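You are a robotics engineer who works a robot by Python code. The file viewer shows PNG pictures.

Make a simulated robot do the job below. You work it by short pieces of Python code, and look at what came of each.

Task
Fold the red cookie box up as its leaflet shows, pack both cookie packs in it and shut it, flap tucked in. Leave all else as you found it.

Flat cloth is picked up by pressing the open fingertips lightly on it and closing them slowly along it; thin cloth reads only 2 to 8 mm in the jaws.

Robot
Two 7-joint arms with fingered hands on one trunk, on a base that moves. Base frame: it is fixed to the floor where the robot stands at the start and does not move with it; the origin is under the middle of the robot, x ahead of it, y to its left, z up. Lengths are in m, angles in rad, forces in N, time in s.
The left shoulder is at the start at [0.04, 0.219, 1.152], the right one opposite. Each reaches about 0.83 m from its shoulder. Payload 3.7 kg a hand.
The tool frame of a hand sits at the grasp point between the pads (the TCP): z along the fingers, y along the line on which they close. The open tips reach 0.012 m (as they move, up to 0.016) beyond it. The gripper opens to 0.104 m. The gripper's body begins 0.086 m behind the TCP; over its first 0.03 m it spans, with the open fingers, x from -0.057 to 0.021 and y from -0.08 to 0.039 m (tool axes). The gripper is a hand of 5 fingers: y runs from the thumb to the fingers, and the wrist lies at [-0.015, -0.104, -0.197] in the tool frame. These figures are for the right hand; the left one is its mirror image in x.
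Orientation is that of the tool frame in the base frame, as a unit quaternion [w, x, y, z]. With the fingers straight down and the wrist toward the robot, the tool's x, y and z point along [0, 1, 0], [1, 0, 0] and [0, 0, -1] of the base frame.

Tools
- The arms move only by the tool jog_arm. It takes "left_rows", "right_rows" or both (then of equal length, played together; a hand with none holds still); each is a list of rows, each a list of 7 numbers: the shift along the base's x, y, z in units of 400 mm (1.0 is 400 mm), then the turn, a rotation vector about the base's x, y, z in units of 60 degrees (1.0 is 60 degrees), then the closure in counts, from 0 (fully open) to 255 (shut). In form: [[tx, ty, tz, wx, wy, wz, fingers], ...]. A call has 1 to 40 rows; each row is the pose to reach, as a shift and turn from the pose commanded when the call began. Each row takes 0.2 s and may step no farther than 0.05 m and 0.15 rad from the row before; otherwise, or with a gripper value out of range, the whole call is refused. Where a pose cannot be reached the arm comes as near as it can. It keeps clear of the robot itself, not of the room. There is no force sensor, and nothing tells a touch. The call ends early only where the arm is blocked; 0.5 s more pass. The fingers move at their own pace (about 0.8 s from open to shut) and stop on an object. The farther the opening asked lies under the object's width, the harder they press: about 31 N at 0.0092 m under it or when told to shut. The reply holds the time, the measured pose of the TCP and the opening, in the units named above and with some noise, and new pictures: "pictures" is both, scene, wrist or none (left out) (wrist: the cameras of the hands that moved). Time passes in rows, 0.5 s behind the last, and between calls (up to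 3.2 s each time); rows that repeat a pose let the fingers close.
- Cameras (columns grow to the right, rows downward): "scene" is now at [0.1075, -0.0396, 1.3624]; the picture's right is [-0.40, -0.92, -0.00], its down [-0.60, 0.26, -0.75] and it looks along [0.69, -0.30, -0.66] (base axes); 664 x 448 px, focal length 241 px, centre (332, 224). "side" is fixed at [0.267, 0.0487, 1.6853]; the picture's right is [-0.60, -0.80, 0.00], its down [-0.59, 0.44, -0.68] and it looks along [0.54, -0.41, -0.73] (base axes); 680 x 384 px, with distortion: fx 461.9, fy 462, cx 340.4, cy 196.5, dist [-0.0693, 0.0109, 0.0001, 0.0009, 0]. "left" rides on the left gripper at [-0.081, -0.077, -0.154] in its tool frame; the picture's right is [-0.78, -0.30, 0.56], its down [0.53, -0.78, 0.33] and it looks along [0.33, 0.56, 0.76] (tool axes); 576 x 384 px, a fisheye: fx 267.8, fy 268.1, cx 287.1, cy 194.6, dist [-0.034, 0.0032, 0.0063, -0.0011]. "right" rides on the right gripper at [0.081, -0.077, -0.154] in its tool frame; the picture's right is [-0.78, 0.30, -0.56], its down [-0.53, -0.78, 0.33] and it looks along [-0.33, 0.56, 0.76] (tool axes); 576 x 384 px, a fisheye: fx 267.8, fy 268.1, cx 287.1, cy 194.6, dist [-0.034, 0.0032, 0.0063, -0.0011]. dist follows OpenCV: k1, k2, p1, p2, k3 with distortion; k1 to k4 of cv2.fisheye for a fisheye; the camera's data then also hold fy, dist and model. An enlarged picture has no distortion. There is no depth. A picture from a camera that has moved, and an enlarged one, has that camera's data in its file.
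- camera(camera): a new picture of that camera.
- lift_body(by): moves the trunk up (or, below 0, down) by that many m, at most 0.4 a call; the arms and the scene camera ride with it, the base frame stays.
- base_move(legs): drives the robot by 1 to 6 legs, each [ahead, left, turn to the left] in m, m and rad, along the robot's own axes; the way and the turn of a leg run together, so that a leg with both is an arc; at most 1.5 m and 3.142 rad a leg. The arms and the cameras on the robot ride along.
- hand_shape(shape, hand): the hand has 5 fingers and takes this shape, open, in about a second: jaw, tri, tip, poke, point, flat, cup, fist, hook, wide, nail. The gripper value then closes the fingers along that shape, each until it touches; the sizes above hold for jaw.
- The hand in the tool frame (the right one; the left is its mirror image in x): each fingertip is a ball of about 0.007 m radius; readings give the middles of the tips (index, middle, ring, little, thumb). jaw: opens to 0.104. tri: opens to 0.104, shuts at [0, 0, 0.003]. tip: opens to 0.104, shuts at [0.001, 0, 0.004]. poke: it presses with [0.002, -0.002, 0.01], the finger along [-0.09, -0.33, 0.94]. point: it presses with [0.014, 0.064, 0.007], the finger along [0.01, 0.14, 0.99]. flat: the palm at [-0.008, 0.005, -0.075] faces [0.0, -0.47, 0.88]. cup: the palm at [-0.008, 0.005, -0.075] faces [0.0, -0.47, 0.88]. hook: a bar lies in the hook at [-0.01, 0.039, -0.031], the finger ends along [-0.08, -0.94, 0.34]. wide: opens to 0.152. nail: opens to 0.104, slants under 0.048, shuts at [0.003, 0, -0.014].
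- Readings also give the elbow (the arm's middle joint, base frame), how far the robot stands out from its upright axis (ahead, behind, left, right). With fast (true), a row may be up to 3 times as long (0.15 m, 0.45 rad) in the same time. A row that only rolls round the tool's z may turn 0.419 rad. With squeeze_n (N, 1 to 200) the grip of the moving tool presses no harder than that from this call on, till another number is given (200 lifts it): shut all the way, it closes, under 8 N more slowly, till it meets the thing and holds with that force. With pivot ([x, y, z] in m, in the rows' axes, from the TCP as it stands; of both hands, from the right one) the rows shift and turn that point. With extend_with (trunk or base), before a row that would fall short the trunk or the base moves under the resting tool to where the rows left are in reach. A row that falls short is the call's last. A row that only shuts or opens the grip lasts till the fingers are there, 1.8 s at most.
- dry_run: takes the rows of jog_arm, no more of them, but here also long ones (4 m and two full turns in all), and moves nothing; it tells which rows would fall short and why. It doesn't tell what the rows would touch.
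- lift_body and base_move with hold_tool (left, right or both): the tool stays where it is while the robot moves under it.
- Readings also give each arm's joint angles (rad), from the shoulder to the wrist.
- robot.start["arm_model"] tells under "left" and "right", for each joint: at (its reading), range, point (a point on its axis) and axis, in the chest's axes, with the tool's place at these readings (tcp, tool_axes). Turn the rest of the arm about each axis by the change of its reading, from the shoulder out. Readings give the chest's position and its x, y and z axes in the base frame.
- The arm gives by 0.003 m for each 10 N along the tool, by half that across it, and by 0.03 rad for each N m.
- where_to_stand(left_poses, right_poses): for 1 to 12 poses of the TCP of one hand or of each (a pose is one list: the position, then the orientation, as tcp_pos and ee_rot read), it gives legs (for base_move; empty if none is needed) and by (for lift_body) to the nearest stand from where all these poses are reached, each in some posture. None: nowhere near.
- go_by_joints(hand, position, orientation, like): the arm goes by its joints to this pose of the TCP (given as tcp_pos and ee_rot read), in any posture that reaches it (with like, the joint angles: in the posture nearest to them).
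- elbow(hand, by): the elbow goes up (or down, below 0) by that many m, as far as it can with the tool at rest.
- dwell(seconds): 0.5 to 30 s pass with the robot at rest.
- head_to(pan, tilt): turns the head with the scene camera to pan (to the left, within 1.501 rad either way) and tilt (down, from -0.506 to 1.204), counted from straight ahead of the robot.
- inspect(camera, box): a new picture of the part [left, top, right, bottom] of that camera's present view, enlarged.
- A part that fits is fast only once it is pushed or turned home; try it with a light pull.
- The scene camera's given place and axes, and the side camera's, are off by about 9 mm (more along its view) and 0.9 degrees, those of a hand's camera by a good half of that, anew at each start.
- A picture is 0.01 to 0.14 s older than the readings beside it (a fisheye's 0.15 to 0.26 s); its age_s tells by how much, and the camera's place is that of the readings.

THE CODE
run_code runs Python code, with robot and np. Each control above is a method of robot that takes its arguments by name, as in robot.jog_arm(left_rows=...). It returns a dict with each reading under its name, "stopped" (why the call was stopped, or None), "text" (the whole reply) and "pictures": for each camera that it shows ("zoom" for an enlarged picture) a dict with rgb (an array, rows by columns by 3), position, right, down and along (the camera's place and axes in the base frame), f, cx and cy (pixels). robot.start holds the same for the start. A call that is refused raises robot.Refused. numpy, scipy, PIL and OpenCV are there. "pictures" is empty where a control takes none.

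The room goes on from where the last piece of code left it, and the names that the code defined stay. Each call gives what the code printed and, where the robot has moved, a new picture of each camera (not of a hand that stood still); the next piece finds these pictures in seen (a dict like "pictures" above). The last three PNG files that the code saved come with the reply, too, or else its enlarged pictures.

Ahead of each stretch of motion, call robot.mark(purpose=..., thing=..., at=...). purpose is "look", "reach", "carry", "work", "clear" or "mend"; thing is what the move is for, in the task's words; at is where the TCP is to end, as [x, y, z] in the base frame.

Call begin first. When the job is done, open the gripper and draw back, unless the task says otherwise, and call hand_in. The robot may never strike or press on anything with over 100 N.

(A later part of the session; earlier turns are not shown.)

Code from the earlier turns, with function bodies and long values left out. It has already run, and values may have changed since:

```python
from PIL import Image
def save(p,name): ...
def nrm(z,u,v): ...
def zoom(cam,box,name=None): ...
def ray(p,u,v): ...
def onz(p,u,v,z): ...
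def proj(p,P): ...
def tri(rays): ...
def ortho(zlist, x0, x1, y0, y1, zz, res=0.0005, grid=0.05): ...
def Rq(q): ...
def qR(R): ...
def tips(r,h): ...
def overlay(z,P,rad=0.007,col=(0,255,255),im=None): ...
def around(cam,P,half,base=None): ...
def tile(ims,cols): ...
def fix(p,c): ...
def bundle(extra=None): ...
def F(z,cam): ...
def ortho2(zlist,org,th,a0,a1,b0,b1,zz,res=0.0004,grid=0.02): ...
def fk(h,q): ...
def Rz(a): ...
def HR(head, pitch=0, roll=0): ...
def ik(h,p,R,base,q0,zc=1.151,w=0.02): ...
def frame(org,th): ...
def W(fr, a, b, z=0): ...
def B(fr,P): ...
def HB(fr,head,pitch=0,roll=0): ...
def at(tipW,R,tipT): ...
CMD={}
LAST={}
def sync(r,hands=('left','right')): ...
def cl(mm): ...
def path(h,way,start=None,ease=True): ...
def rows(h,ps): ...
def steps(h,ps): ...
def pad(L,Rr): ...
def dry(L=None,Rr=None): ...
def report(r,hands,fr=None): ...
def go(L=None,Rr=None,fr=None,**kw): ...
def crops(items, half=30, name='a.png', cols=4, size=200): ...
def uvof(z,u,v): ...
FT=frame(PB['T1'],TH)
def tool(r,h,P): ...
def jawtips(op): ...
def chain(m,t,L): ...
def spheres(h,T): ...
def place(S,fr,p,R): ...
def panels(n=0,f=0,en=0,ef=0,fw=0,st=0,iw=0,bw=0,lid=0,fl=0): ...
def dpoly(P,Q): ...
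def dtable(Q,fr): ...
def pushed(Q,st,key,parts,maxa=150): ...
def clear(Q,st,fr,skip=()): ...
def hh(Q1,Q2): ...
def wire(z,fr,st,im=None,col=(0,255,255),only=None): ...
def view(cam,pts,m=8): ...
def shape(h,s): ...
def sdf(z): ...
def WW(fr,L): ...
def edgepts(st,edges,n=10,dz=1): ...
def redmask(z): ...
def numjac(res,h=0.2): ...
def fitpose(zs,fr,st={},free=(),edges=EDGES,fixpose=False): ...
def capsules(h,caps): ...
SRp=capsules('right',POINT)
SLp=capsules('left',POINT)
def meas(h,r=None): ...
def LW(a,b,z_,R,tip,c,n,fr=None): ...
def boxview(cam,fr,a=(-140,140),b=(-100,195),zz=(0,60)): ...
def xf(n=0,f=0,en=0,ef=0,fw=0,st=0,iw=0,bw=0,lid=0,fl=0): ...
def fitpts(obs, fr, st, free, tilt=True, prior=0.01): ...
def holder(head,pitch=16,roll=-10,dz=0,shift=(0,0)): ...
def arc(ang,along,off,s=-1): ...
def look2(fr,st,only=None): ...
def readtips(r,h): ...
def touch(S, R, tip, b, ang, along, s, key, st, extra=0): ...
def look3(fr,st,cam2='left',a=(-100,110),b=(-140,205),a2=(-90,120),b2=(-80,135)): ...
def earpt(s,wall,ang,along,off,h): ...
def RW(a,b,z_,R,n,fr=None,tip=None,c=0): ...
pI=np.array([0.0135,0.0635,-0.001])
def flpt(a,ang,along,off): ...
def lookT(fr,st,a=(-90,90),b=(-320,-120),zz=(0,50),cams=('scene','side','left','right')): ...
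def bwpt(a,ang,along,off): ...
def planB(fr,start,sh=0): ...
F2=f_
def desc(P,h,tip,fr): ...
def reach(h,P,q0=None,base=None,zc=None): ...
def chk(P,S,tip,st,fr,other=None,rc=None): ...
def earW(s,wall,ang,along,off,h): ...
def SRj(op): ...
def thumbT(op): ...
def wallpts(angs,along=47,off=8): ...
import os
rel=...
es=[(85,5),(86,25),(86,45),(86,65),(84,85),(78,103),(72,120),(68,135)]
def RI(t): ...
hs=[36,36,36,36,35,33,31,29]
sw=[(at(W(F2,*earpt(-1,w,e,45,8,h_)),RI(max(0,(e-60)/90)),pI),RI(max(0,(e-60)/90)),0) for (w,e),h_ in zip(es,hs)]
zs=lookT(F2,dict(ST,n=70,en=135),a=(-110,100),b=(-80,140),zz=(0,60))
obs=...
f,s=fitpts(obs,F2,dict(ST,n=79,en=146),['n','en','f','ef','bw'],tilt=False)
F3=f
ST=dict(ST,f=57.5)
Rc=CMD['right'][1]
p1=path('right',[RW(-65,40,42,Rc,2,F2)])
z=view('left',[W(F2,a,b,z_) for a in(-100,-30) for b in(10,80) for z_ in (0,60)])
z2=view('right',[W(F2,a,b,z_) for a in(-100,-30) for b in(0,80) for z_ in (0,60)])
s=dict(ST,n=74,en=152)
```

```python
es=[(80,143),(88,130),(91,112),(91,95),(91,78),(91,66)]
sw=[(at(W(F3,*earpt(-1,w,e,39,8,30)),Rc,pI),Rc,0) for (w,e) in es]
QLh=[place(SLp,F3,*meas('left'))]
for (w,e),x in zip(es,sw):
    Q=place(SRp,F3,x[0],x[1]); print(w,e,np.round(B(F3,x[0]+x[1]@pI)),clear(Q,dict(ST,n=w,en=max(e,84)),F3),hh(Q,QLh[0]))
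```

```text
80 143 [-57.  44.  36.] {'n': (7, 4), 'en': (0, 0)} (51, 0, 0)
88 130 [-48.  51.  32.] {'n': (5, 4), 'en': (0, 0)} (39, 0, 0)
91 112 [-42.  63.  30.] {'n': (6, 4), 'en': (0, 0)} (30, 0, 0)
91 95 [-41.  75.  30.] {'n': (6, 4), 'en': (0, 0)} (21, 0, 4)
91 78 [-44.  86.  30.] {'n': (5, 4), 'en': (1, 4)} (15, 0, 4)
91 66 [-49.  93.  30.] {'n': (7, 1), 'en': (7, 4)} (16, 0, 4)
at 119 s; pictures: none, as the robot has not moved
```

```python
hs=[30,30,30,31,35,42]
sw=[(at(W(F3,*earpt(-1,w,e,39,8,h_)),Rc,pI),Rc,0) for (w,e),h_ in zip(es,hs)]
robot.mark(purpose='work',thing='near ear of the red cookie box',at=sw[-1][0].tolist())
r=go(None,sw,F3)
zs=lookT(F3,dict(ST,n=80,en=84),a=(-110,110),b=(-80,110),zz=(0,60))
```

```text
["right joints allow a turn about the tool's z of: [2.618, -3.491]"]
right tcp [0.5881 0.1086 0.9181] err mm [-1.   1.7  0.6] rot err deg [ 0.2 -0.1  0.2] w 0.0004 q [ 1.32  0.45 -1.35  2.02  1.08 -1.57  1.02] elb [ 0.52 -0.22  1.09]
  tips(box mm) [[-50.2, 95.0, 42.2], [-82.6, 46.3, 116.4], [-76.3, 32.2, 120.5], [-68.5, 23.3, 125.9], [-73.2, 86.6, 77.1]]
at 121 s; pictures: scene, right, left, side, a.png, b.png
```

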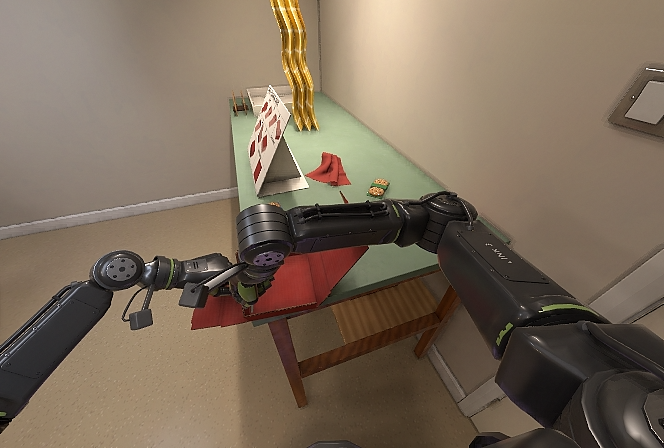

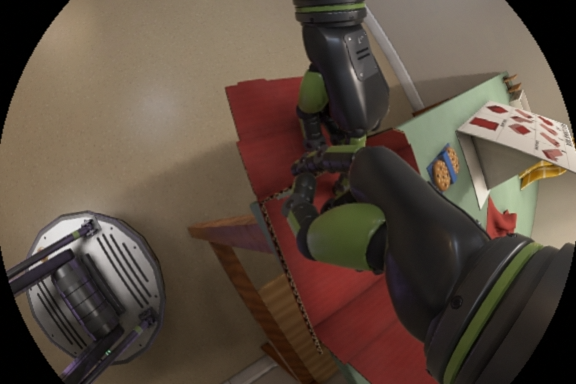

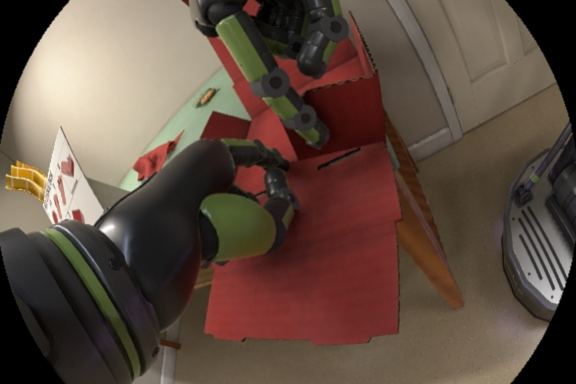

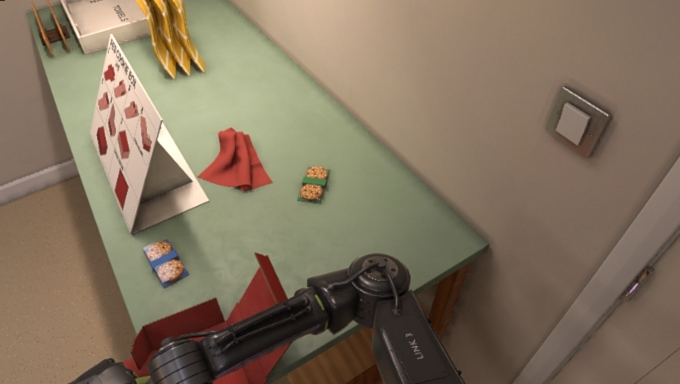

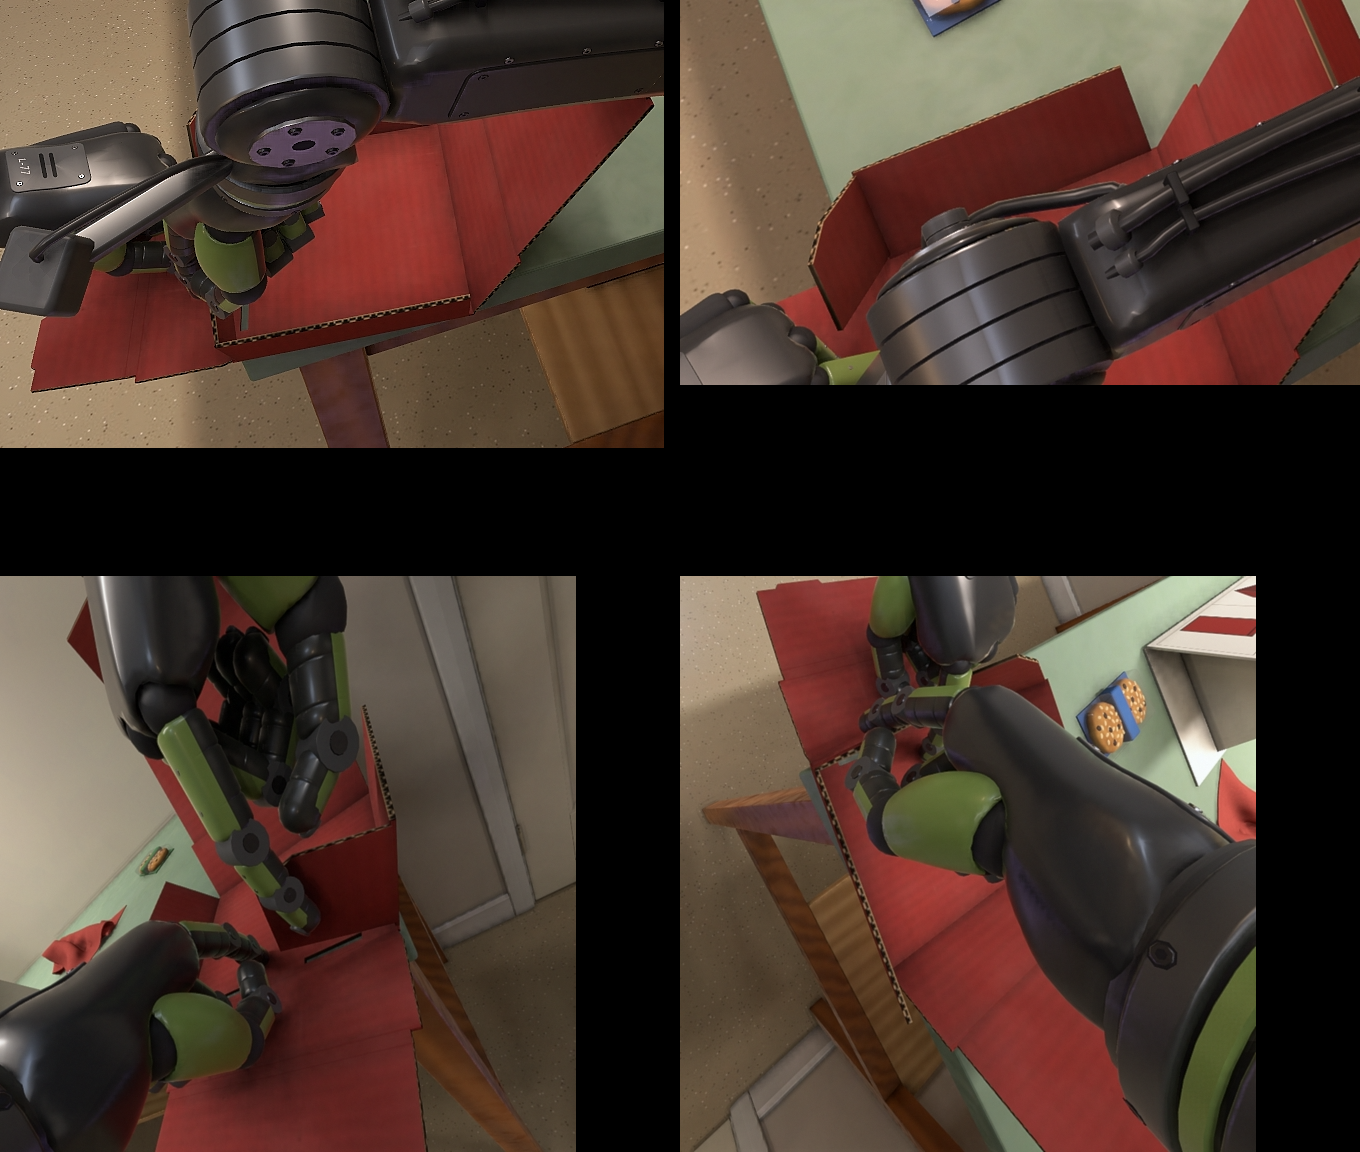

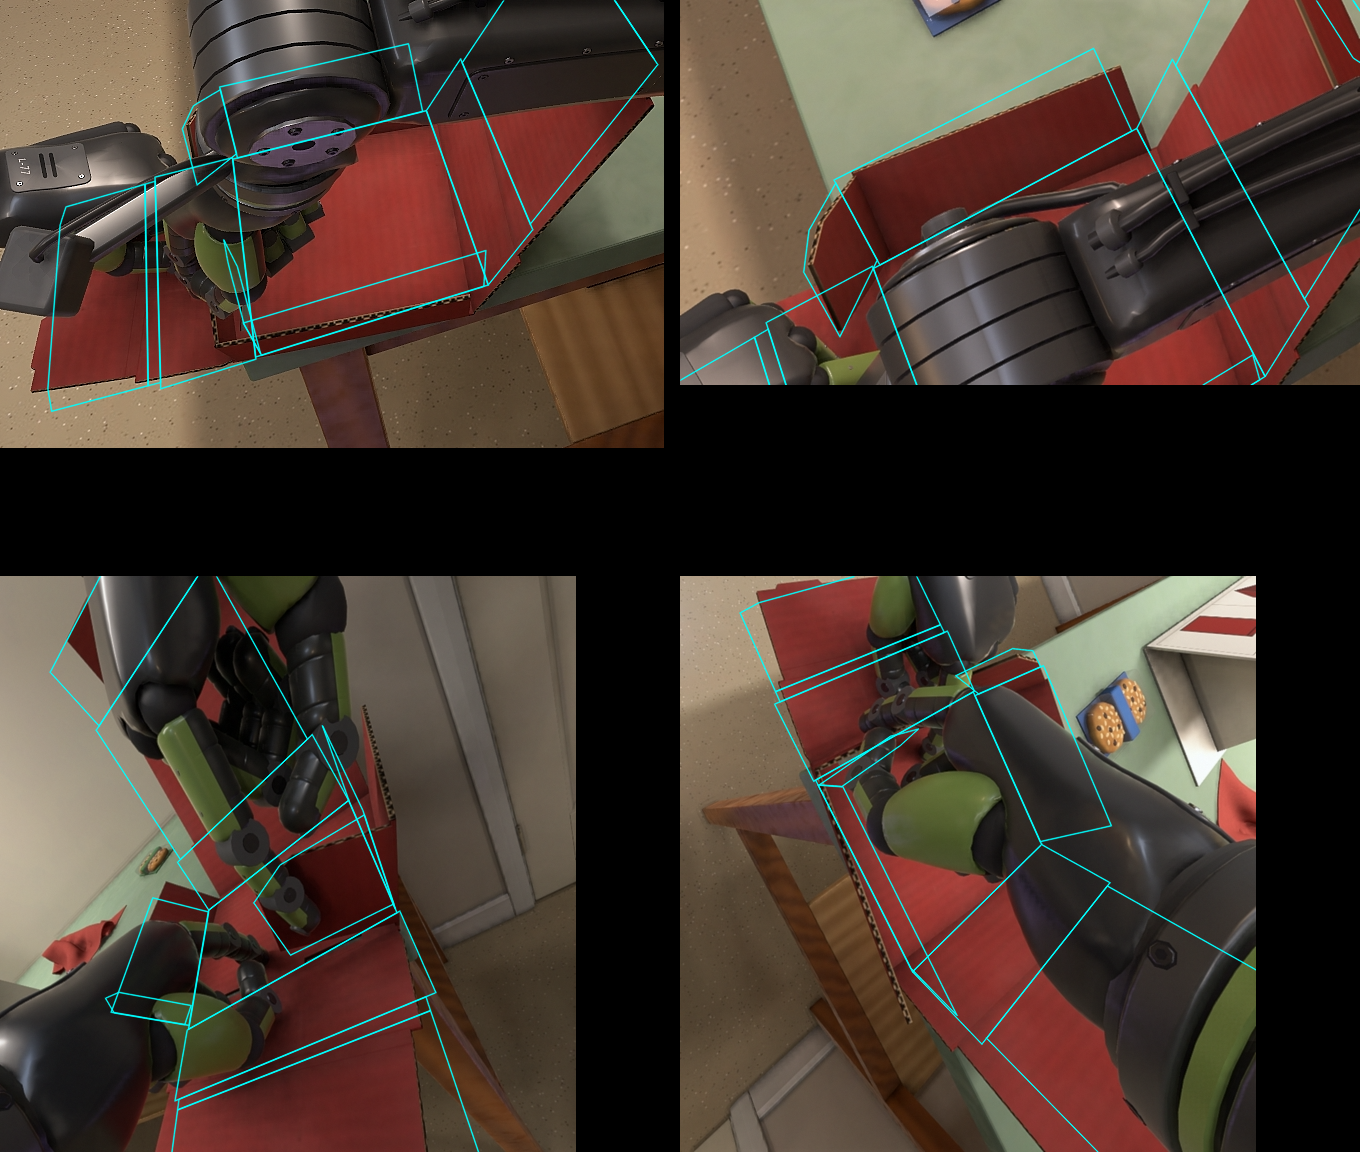

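```python
obs=[(zs['scene'],(217,347),'n',(-137,70)),(zs['scene'],(470,297),'n',(-137,-72)),(zs['scene'],(135,381),'fw',(-83,128.5)),(zs['scene'],(653,104),'lid',(-77,-269)),
(zs['side'],(440,67),'f',(137,-72)),(zs['side'],(176,172),'f',(137,70)),(zs['side'],(160,329),'ef',(84.8,130)),(zs['side'],(517,86),'bw',(81.5,-131)),
(zs['left'],(365,131),'n',(-137,-72)),(zs['left'],(393,242),'n',(-137,70)),(zs['left'],(279,374),'en',(-84.8,130,0)),(zs['left'],(421,453),'fw',(-83,128.5)),
(zs['right'],(138,193),'n',(-137,70)),(zs['right'],(229,447),'n',(-137,-72)),(zs['right'],(100,107),'fw',(-83,128.5))]
F4,s=fitpts(obs,F3,dict(ST,n=76,en=88),['n','en','f','ef','bw'],tilt=False)
Image.fromarray(tile([wire(zs[c],F4,s) for c in zs],2)).save('a.png'); os.remove('b.png')
for a_,b_ in((-81.5,-75),(-81.5,73.5),(81.5,73.5),(81.5,-75)): print((a_,b_),np.round(B(FT,W(F4,a_,b_))[:2],1))
print(np.round(B(F4,tips(LAST['r'],'left')),1)[0],np.round(B(F4,tips(LAST['r'],'right')),1)[0])
```

```text
shift [-7.   3.5 -0. ] rot [ 0.   0.  -7.2] yaw -11.5 table frame [ 73.1 -78. ] {'n': 69.0, 'en': 85.4, 'f': 60.0, 'ef': 66.0, 'bw': 57.9} res [0.7 0.5 1.2 0.6 2.1 1.5 1.1 2.  2.6 0.3 0.6 0.8 2.3 0.7 2.3]
(-81.5, -75) [ -17.  -142.3]
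(-81.5, 73.5) [1.3 5. ]
(81.5, 73.5) [163.  -15.1]
(81.5, -75) [ 144.7 -162.5]
[ 7.3 50.4  9.2] [-54.3  85.4  42.2]
at 121 s; pictures: a.png
```

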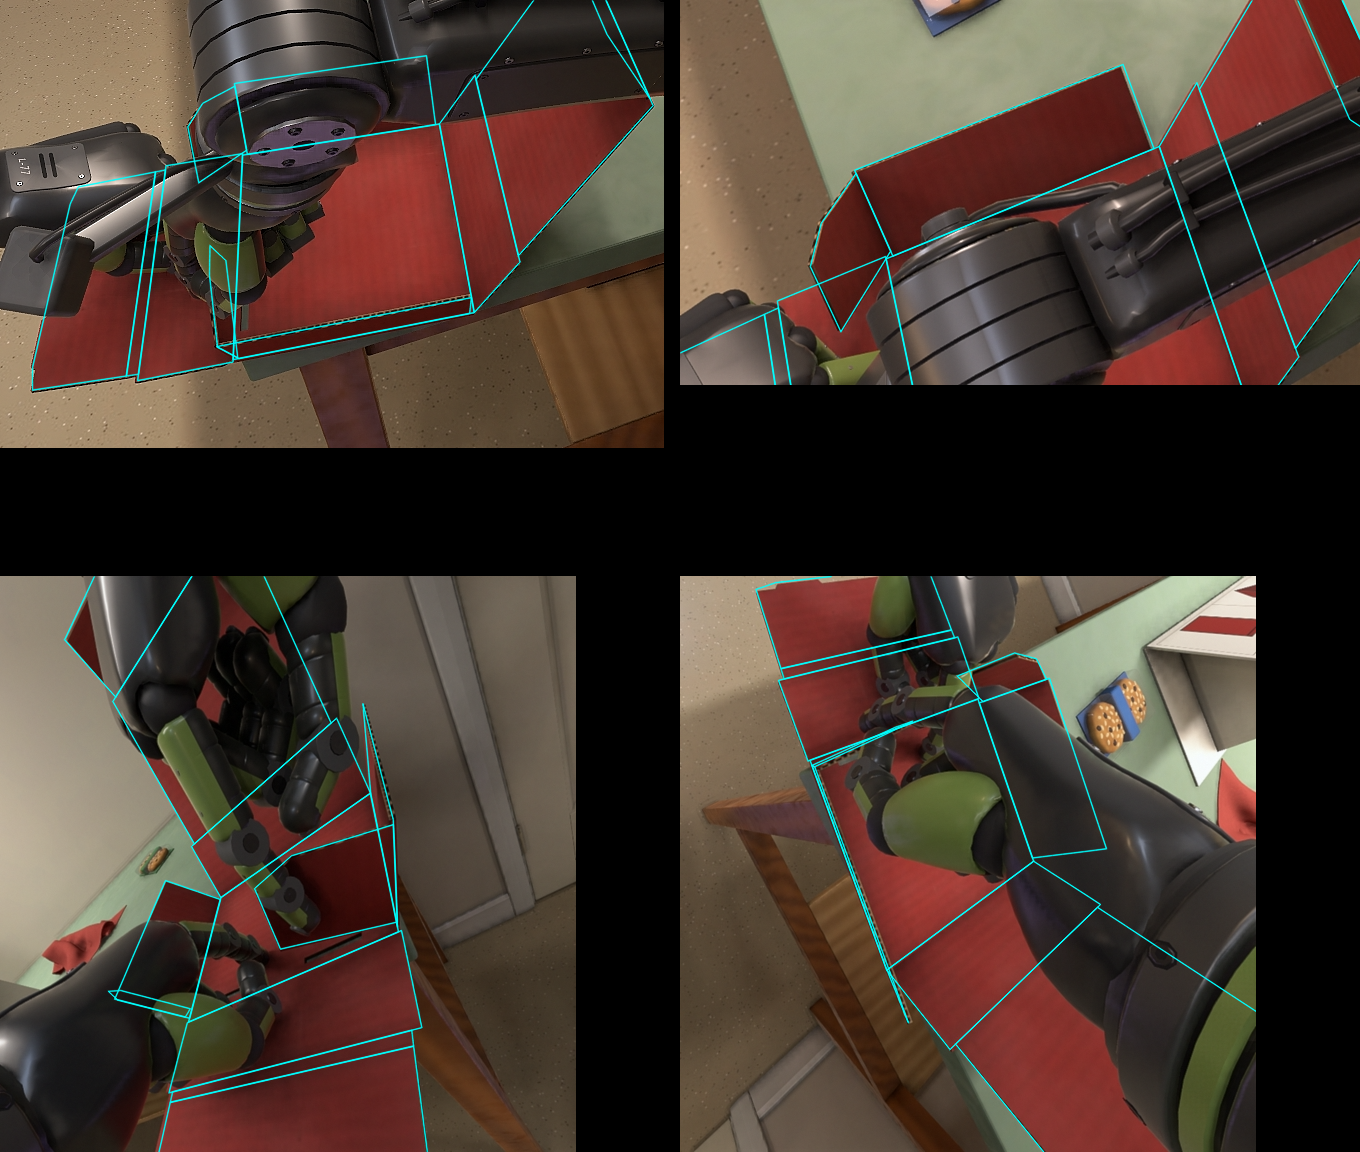

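```python
ST=dict(ST,n=69.5,en=85,f=59,ef=66,bw=57.5)
RP=HB(F4,42,-12,0)
pa=path('right',[RW(-56,90,74,HB(F4,40,-15,0),2,F4),RW(-108,20,74,HB(F4,42,-14,0),3,F4),RW(-117,-12,52,RP,2,F4),RW(-108,-15,43,RP,1,F4)])
QLh=[place(SLp,F4,*meas('left'))]
chk(pa,SRp,pI,ST,F4,QLh,reach('right',pa))
pp=[(at(W(F4,*x),RP,pI),RP,0) for x in [(-99,-15,45),(-89,-15,47),(-84,-19,47),(-80,-24,47),(-78.5,-26,47)]]
F4b=frame(W(F4,7,50)-Rz(F4['th']+np.radians(7))@np.array([7,50,0])/1000,F4['th']+np.radians(7))
Q=place(SRp,F4b,*pp[-1][:2]); print(clear(Q,dict(ST,n=92),F4b),np.round(B(F4b,pp[-1][0]+RP@pI)),np.round(B(FT,W(F4b,0,0))))
RK=HB(F4b,10,20,0)
pb=path('right',[RW(-95,-13,50,RP,1,F4b),RW(-92,-12,78,HB(F4b,33,-10,0),2,F4b),RW(20,-8,98,HB(F4b,20,2,0),4,F4b)],start=pp[-1])
chk(pb,SRp,pI,dict(ST,n=83),F4b,[place(SLp,F4b,*meas('left'))])
Q=place(SRj(104),F4b,*pb[-1][:2]); print('jaw',clear(Q,dict(ST,n=83),F4b),np.round(B(F4b,pb[-1][0]+jawtips(104)@pb[-1][1].T/1000)))
r=dry(None,pa+pp+pb)
```

```text
0 [-54  87  58] {'en': (5, 0)} hh (23, 0, 4) (np.float64(0.0), [1.35, 0.45, -1.33, 2.01, 1.12, -1.58, 1.0])
1 [-56  90  74] {'en': (10, 0)} hh (31, 0, 5) (np.float64(0.0), [1.37, 0.43, -1.3, 2.0, 1.15, -1.61, 1.0])
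2 [-69  76  74] {'en': (3, 0)} hh (47, 0, 4) (np.float64(0.0), [1.37, 0.48, -1.3, 2.08, 1.16, -1.61, 1.01])
3 [-92  46  74] {} hh (78, 0, 4) (np.float64(0.0), [1.35, 0.57, -1.28, 2.22, 1.17, -1.62, 1.05])
4 [-108   20   74] {'n': (14, 0)} hh (106, 0, 4) (np.float64(0.0), [1.33, 0.66, -1.27, 2.34, 1.18, -1.62, 1.07])
5 [-115    1   65] {'n': (11, 0)} hh (121, 0, 4) (np.float64(0.0), [1.3, 0.74, -1.27, 2.41, 1.14, -1.59, 1.06])
6 [-117  -12   52] {'n': (8, 0)} hh (128, 0, 0) (np.float64(0.0), [1.25, 0.81, -1.29, 2.46, 1.08, -1.55, 1.05])
7 [-108  -15   43] {'n': (-2, 0)} hh (121, 0, 0) (np.float64(0.0), [1.23, 0.83, -1.3, 2.43, 1.06, -1.52, 1.01])
{'n': (-2, 0)} [-87. -15.  47.] [ 79. -79.   0.]
0 [-95 -13  50] {'n': (-2, 0)} hh (111, 0, 0) 
1 [-94 -12  64] {'n': (2, 0)} hh (113, 0, 0) 
2 [-92 -12  78] {'n': (14, 0)} hh (115, 0, 0) 
3 [-73 -11  84] {} hh (103, 0, 0) 
4 [-34  -9  90] {} hh (83, 0, 0) 
5 [ 3 -8 96] {} hh (76, 0, 0) 
6 [20 -8 98] {} hh (78, 0, 0) 
jaw {} [[ 18. -17.  93.]
 [ 24. -32.  93.]
 [ 30. -48.  97.]
 [ 32. -63. 116.]
 [-91. -63.  90.]]
right rows 20 max step [0.038 0.104]
every row is in reach
right fingertips at the last pose, as now bent (base frame): [[0.695, 0.044, 0.957], [0.632, 0.002, 1.013], [0.633, -0.014, 1.017], [0.636, -0.025, 1.022], [0.662, 0.039, 0.983]]
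at 121 s; pictures: scene, side
```

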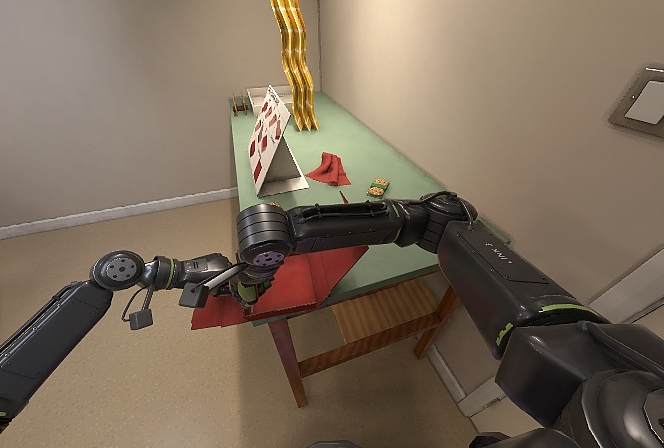

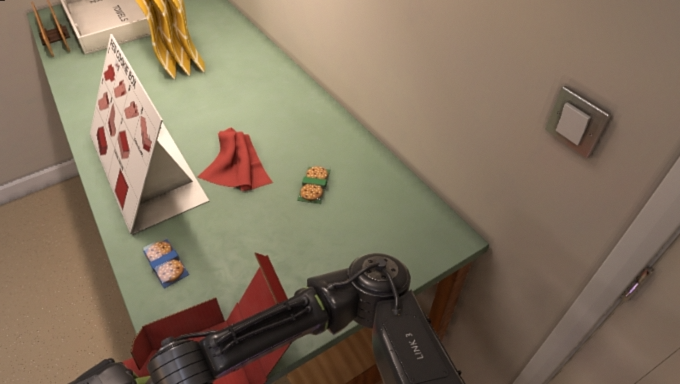

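```python
pa=path('right',[RW(-56,91,78,HB(F4,40,-15,0),2,F4),RW(-108,20,78,HB(F4,42,-14,0),3,F4),RW(-117,-12,52,RP,2,F4),RW(-108,-15,43,RP,1,F4)])
robot.mark(purpose='work',thing='near side wall of the red cookie box',at=pp[-1][0].tolist())
r=go(None,pa+pp,F4b)
zs=lookT(F4b,dict(ST,n=92),a=(-110,110),b=(-80,110),zz=(0,60))
```

```text
["right joints allow a turn about the tool's z of: [2.443, -3.84]"]
right tcp [0.542  0.0022 0.919 ] err mm [-1.1  0.6  0.2] rot err deg [-0.  -0.2  0.3] w 0.0962 q [ 1.24  0.87 -1.28  2.36  1.1  -1.47  0.9 ] elb [ 0.44 -0.33  1.09]
  tips(box mm) [[-92.0, -14.3, 46.2], [-121.9, -66.8, 117.7], [-115.0, -80.5, 121.8], [-106.9, -89.1, 127.3], [-113.0, -24.9, 79.9]]
at 124 s; pictures: scene, right, left, side, a.png, b.png
```

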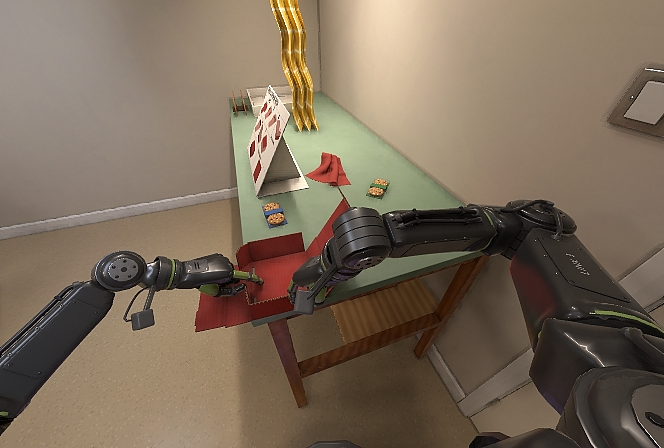

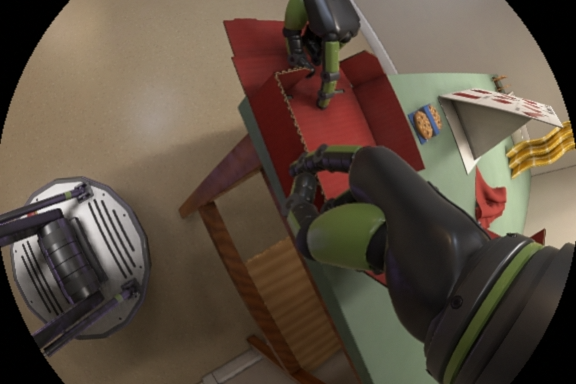

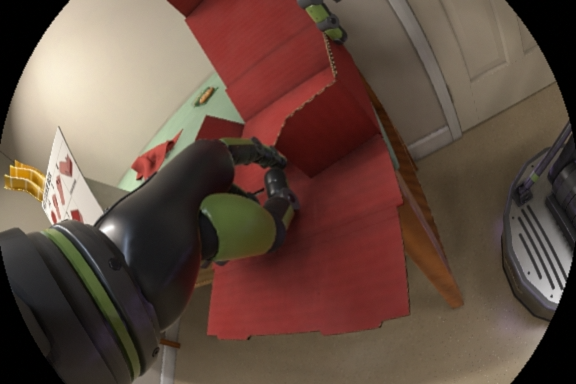

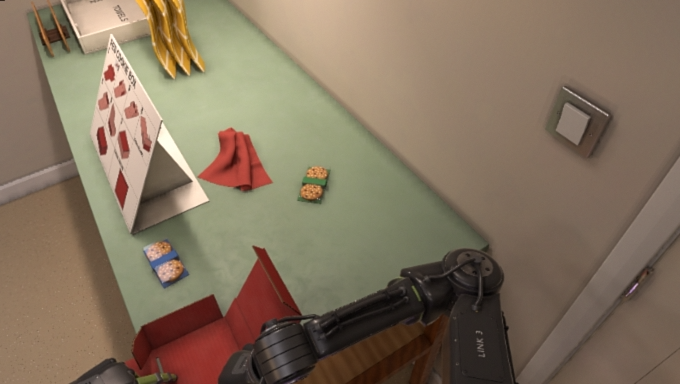

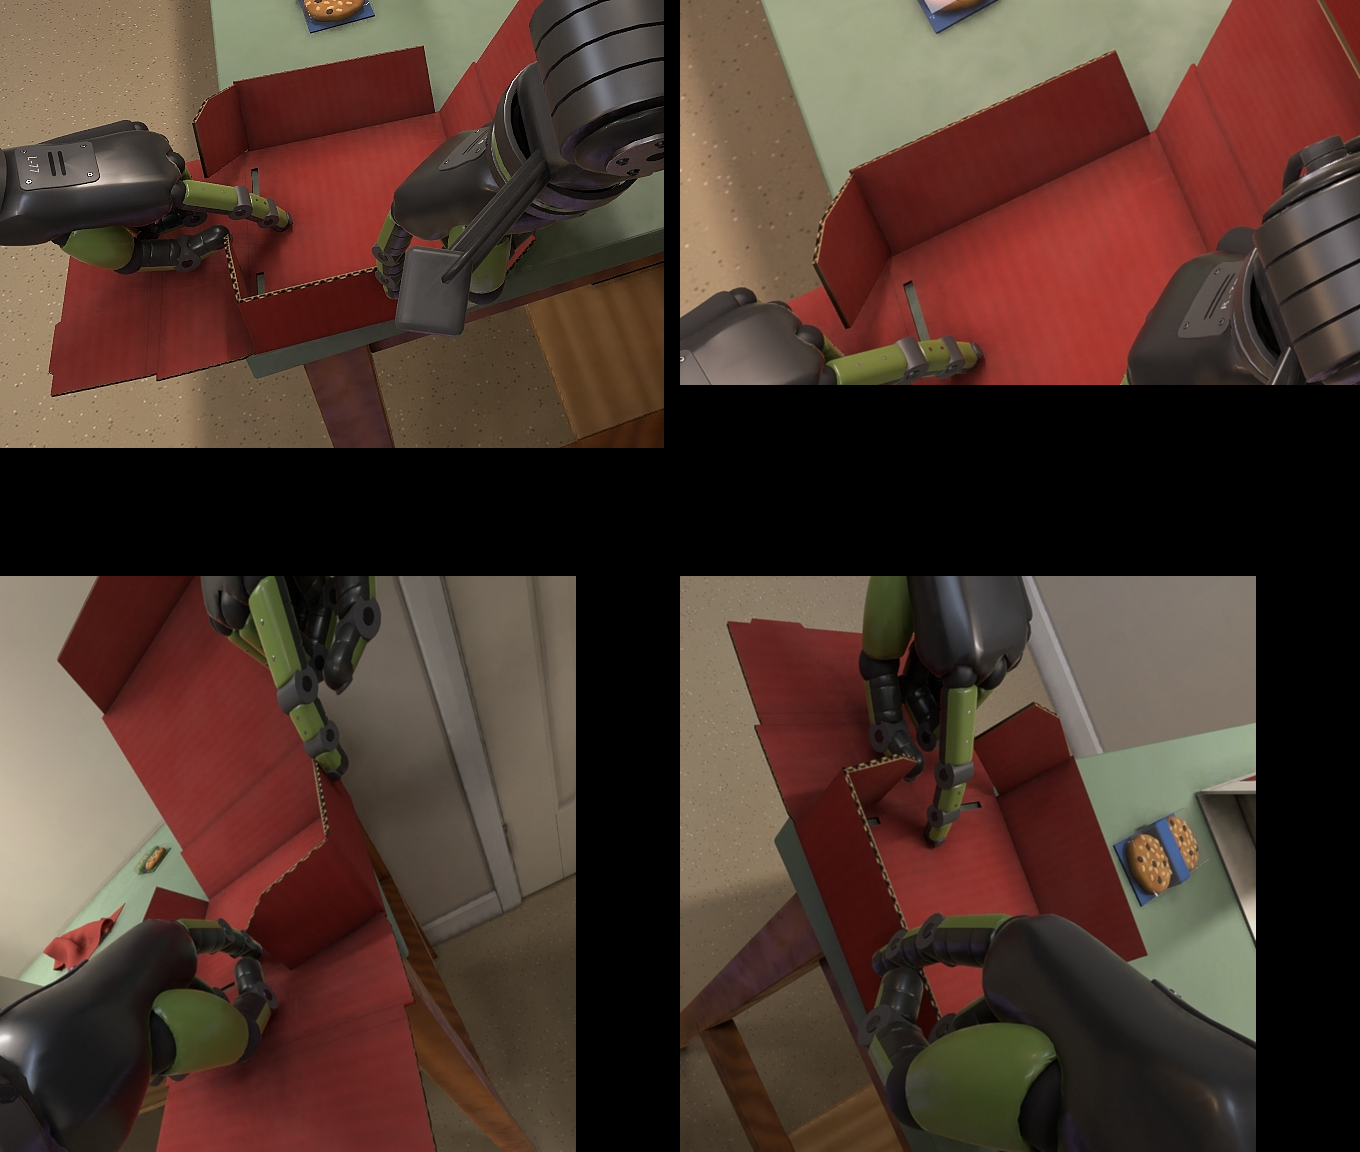

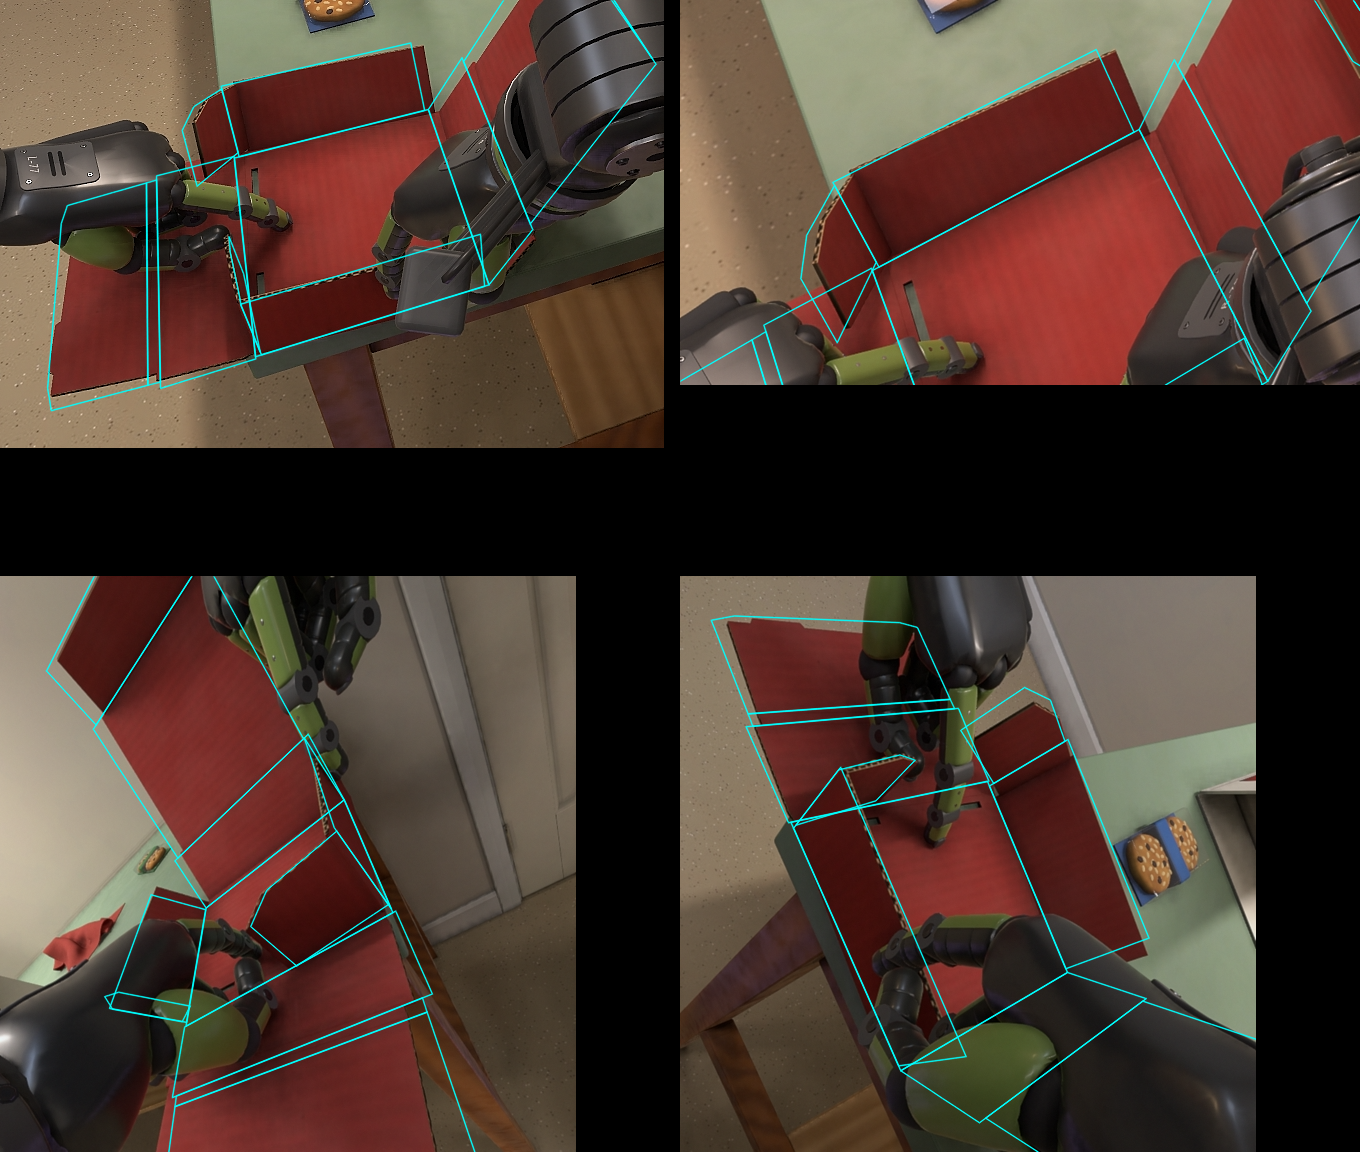

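```python
obs=[(zs['scene'],(241,300),'n',(-137,70)),(zs['scene'],(157,379),'fw',(-83,128.5)),(zs['scene'],(423,46),'f',(137,-72)),(zs['scene'],(234,82),'f',(137,70)),(zs['scene'],(477,62),'bw',(81.5,-131)),
(zs['side'],(436,52),'f',(137,-72)),(zs['side'],(171,171),'f',(137,70)),(zs['side'],(169,327),'ef',(84.8,130)),(zs['side'],(515,64),'bw',(81.5,-131)),
(zs['left'],(325,259),'n',(-137,70)),(zs['left'],(292,392),'en',(-84.8,130,0)),(zs['left'],(414,425),'fw',(-83,128.5)),
(zs['right'],(166,195),'n',(-137,70)),(zs['right'],(76,150),'fw',(-83,128.5)),(zs['right'],(467,379),'f',(137,-72))]
F5,s=fitpts(obs,F4b,dict(ST,n=92),['n','en','f','ef','bw'],tilt=False)
for a_,b_ in((-81.5,-75),(-81.5,73.5),(81.5,73.5),(81.5,-75)): print((a_,b_),np.round(B(FT,W(F5,a_,b_))[:2],1))
print(np.round(B(F5,tips(LAST['r'],'left')),1)[0],np.round(B(F5,tips(LAST['r'],'right')),1)[0],np.round(B(F5,CMD['right'][0]+CMD['right'][1]@pI),1))
Image.fromarray(tile([wire(zs[c],F5,s) for c in zs],2)).save('a.png'); os.remove('b.png')
```

```text
shift [-1.4 -3.7 -0. ] rot [ 0.   0.  -3.2] yaw -7.7 table frame [ 77.7 -82.9] {'n': 92.7, 'en': 83.8, 'f': 60.8, 'ef': 67.2, 'bw': 55.8} res [1.6 0.8 1.5 0.8 0.5 1.5 0.6 2.2 1.1 1.1 0.7 1.4 2.6 1.  1.8]
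(-81.5, -75) [  -8. -153.]
(-81.5, 73.5) [ 0.6 -4.8]
(81.5, 73.5) [163.4 -14.2]
(81.5, -75) [ 154.8 -162.5]
[ 7.  51.3  7.8] [-89.9 -15.7  46.2] [-85.  -16.2  47. ]
at 124 s; pictures: a.png
```

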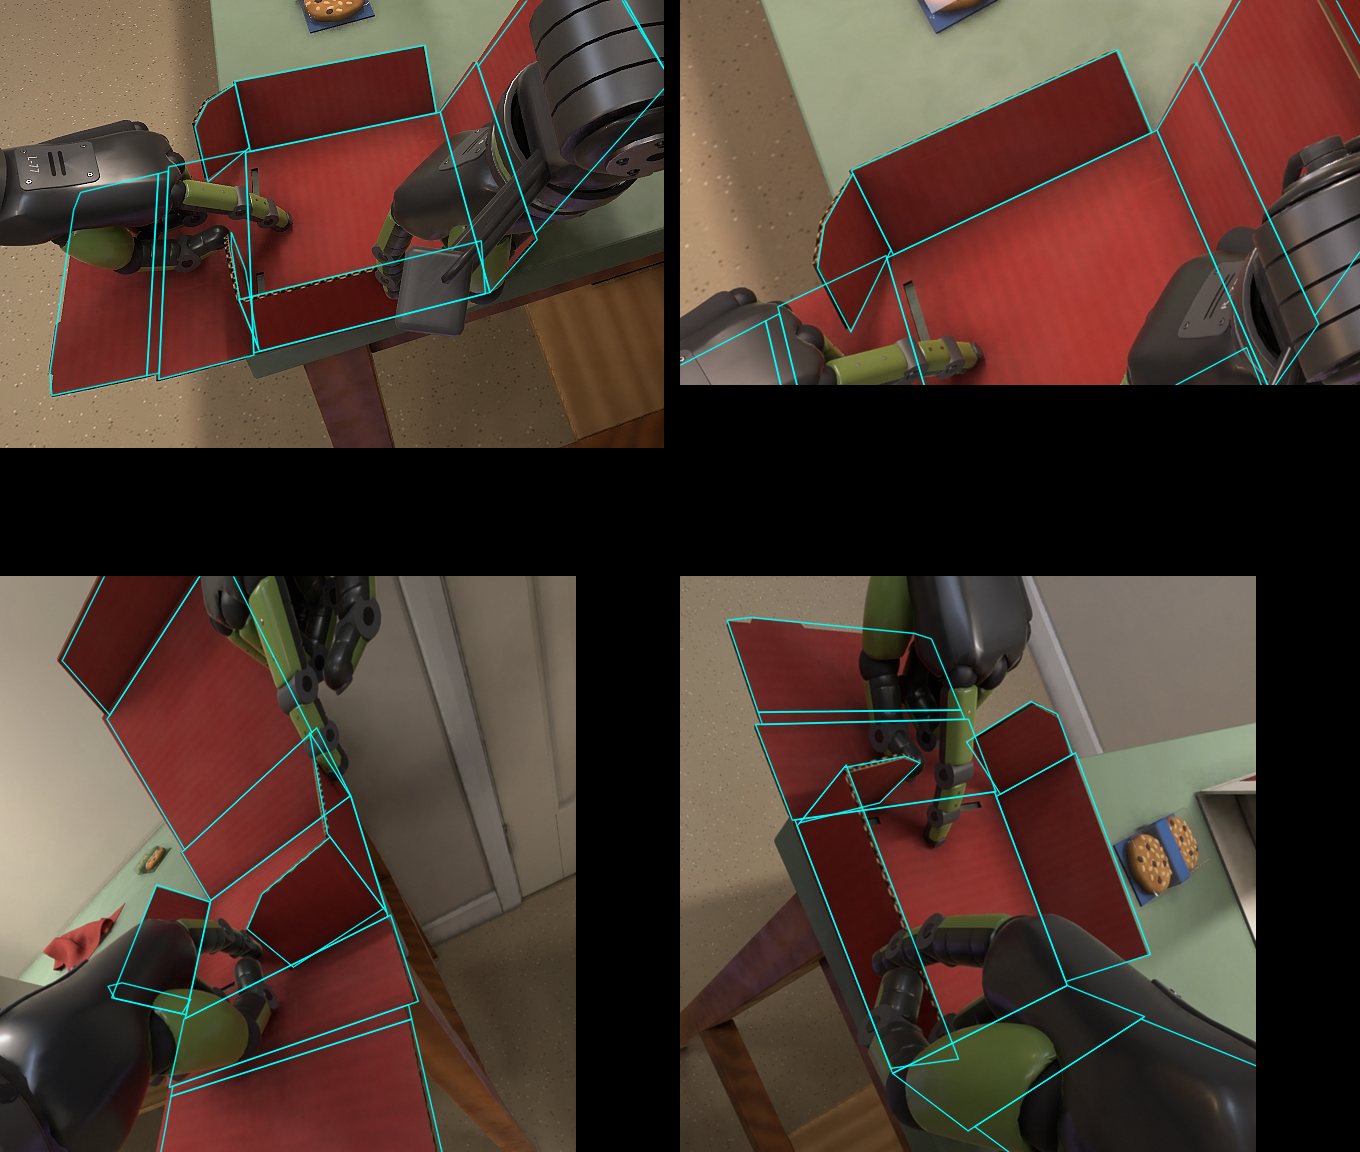

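```python
F5b=frame(W(F5,7,51)-Rz(F5['th']+np.radians(3.5))@np.array([7,51,0])/1000,F5['th']+np.radians(3.5))
RK=HB(F5b,10,16,0)
pre=at(W(F5b,10,-26,40),RK,thumbT(104))
p1=path('right',[RW(-80,-20,47,RP,2,F5)])
pb=path('right',[RW(-99,-14,50,RP,2,F5b),RW(-94,-12,80,HB(F5b,33,-10,0),2,F5b),RW(10,-8,92,HB(F5b,22,2,0),3,F5b),(pre,RK,0,4)],start=p1[-1])
chk(pb,SRp,pI,dict(ST,n=83),F5b,[place(SLp,F5b,*meas('left'))])
Q=place(SRj(104),F5b,pre,RK); print('jaw',clear(Q,dict(ST,n=83),F5b),hh(Q,place(SLp,F5b,*meas('left'))),np.round(B(F5b,pre+jawtips(104)@RK.T/1000)))
r=dry(None,p1+pb)
```

```text
0 [-92 -15  48] {'n': (-6, 0)} hh (109, 0, 0) 
1 [-99 -14  50] {'n': (2, 0)} hh (115, 0, 0) 
2 [-98 -13  65] {'n': (5, 0)} hh (117, 0, 0) 
3 [-94 -12  80] {} hh (118, 0, 0) 
4 [-72 -11  83] {} hh (103, 0, 0) 
5 [-30 -10  88] {} hh (83, 0, 0) 
6 [10 -8 92] {} hh (78, 0, 0) 
7 [46 -4 92] {} hh (83, 0, 0) 
8 [83  1 86] {} hh (82, 4, 0) 
9 [112   6  80] {} hh (81, 4, 0) 
10 [123   8  77] {} hh (81, 4, 0) 
jaw {} (70, 4, 0) [[121.  -0.  71.]
 [125. -17.  71.]
 [126. -34.  75.]
 [122. -49.  93.]
 [ 10. -26.  40.]]
right rows 13 max step [0.039 0.11 ]
every row is in reach
right fingertips at the last pose, as now bent (base frame): [[0.799, 0.049, 0.936], [0.72, 0.016, 0.973], [0.718, 0.0, 0.976], [0.718, -0.012, 0.981], [0.762, 0.048, 0.954]]
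at 124 s; pictures: scene, side
```

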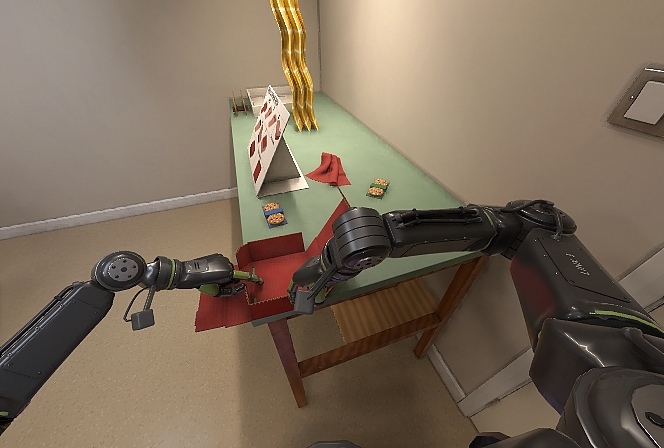

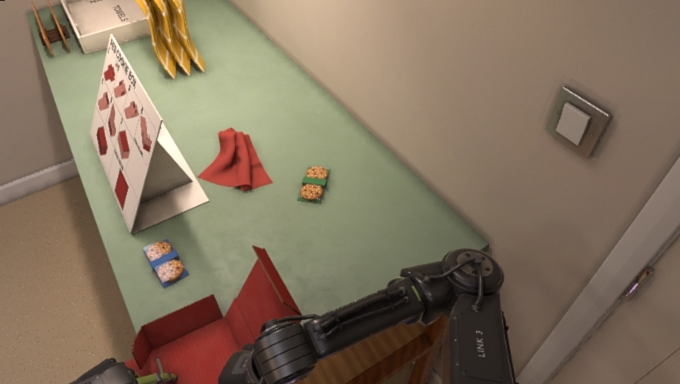

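```python
robot.mark(purpose='work',thing='near side wall of the red cookie box',at=p1[-1][0].tolist())
r=go(None,p1,F5b)
robot.mark(purpose='reach',thing='far side wall of the red cookie box',at=at(W(F5b,0,-26,4),RK,thumbT(96)).tolist())
r=go(None,pb,F5b)
r=shape('right','jaw')
zs=lookT(F5b,dict(ST,n=83),a=(-110,130),b=(-80,110),zz=(0,60))
```

```text
["right joints allow a turn about the tool's z of: [2.443, -3.84]"]
right tcp [ 0.5449 -0.0031  0.9191] err mm [-2.6 -0.2  0.3] rot err deg [0.  0.  0.5] w 0.0962 q [ 1.24  0.89 -1.27  2.35  1.11 -1.46  0.87] elb [ 0.43 -0.33  1.09]
  tips(box mm) [[-89.5, -17.3, 46.6], [-120.3, -67.1, 117.7], [-113.4, -80.9, 121.8], [-105.3, -89.5, 127.2], [-111.5, -25.3, 79.9]]
["right joints allow a turn about the tool's z of: [1.92, -3.84]"]
right tcp [0.7437 0.0288 0.9203] err mm [0.1 1.  1.9] rot err deg [-0.1 -0.  -0.1] w 0.0 q [ 1.16  0.64 -1.31  1.95  0.41 -1.31  1.21] elb [ 0.48 -0.27  1.05]
  tips(box mm) [[122.6, 9.9, 78.2], [44.7, -29.2, 114.4], [43.5, -44.8, 117.0], [44.4, -56.5, 122.6], [84.5, 7.3, 95.7]]
jaw None [[0.0061, 0.0582, 0.0018], [-0.0113, 0.0551, 0.004], [-0.0267, 0.0557, 0.001], [-0.0416, 0.0451, -0.0133], [0.0012, -0.0556, 0.0032]] 0.0944
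at 130 s; pictures: scene, right, side, a.png, b.png
```

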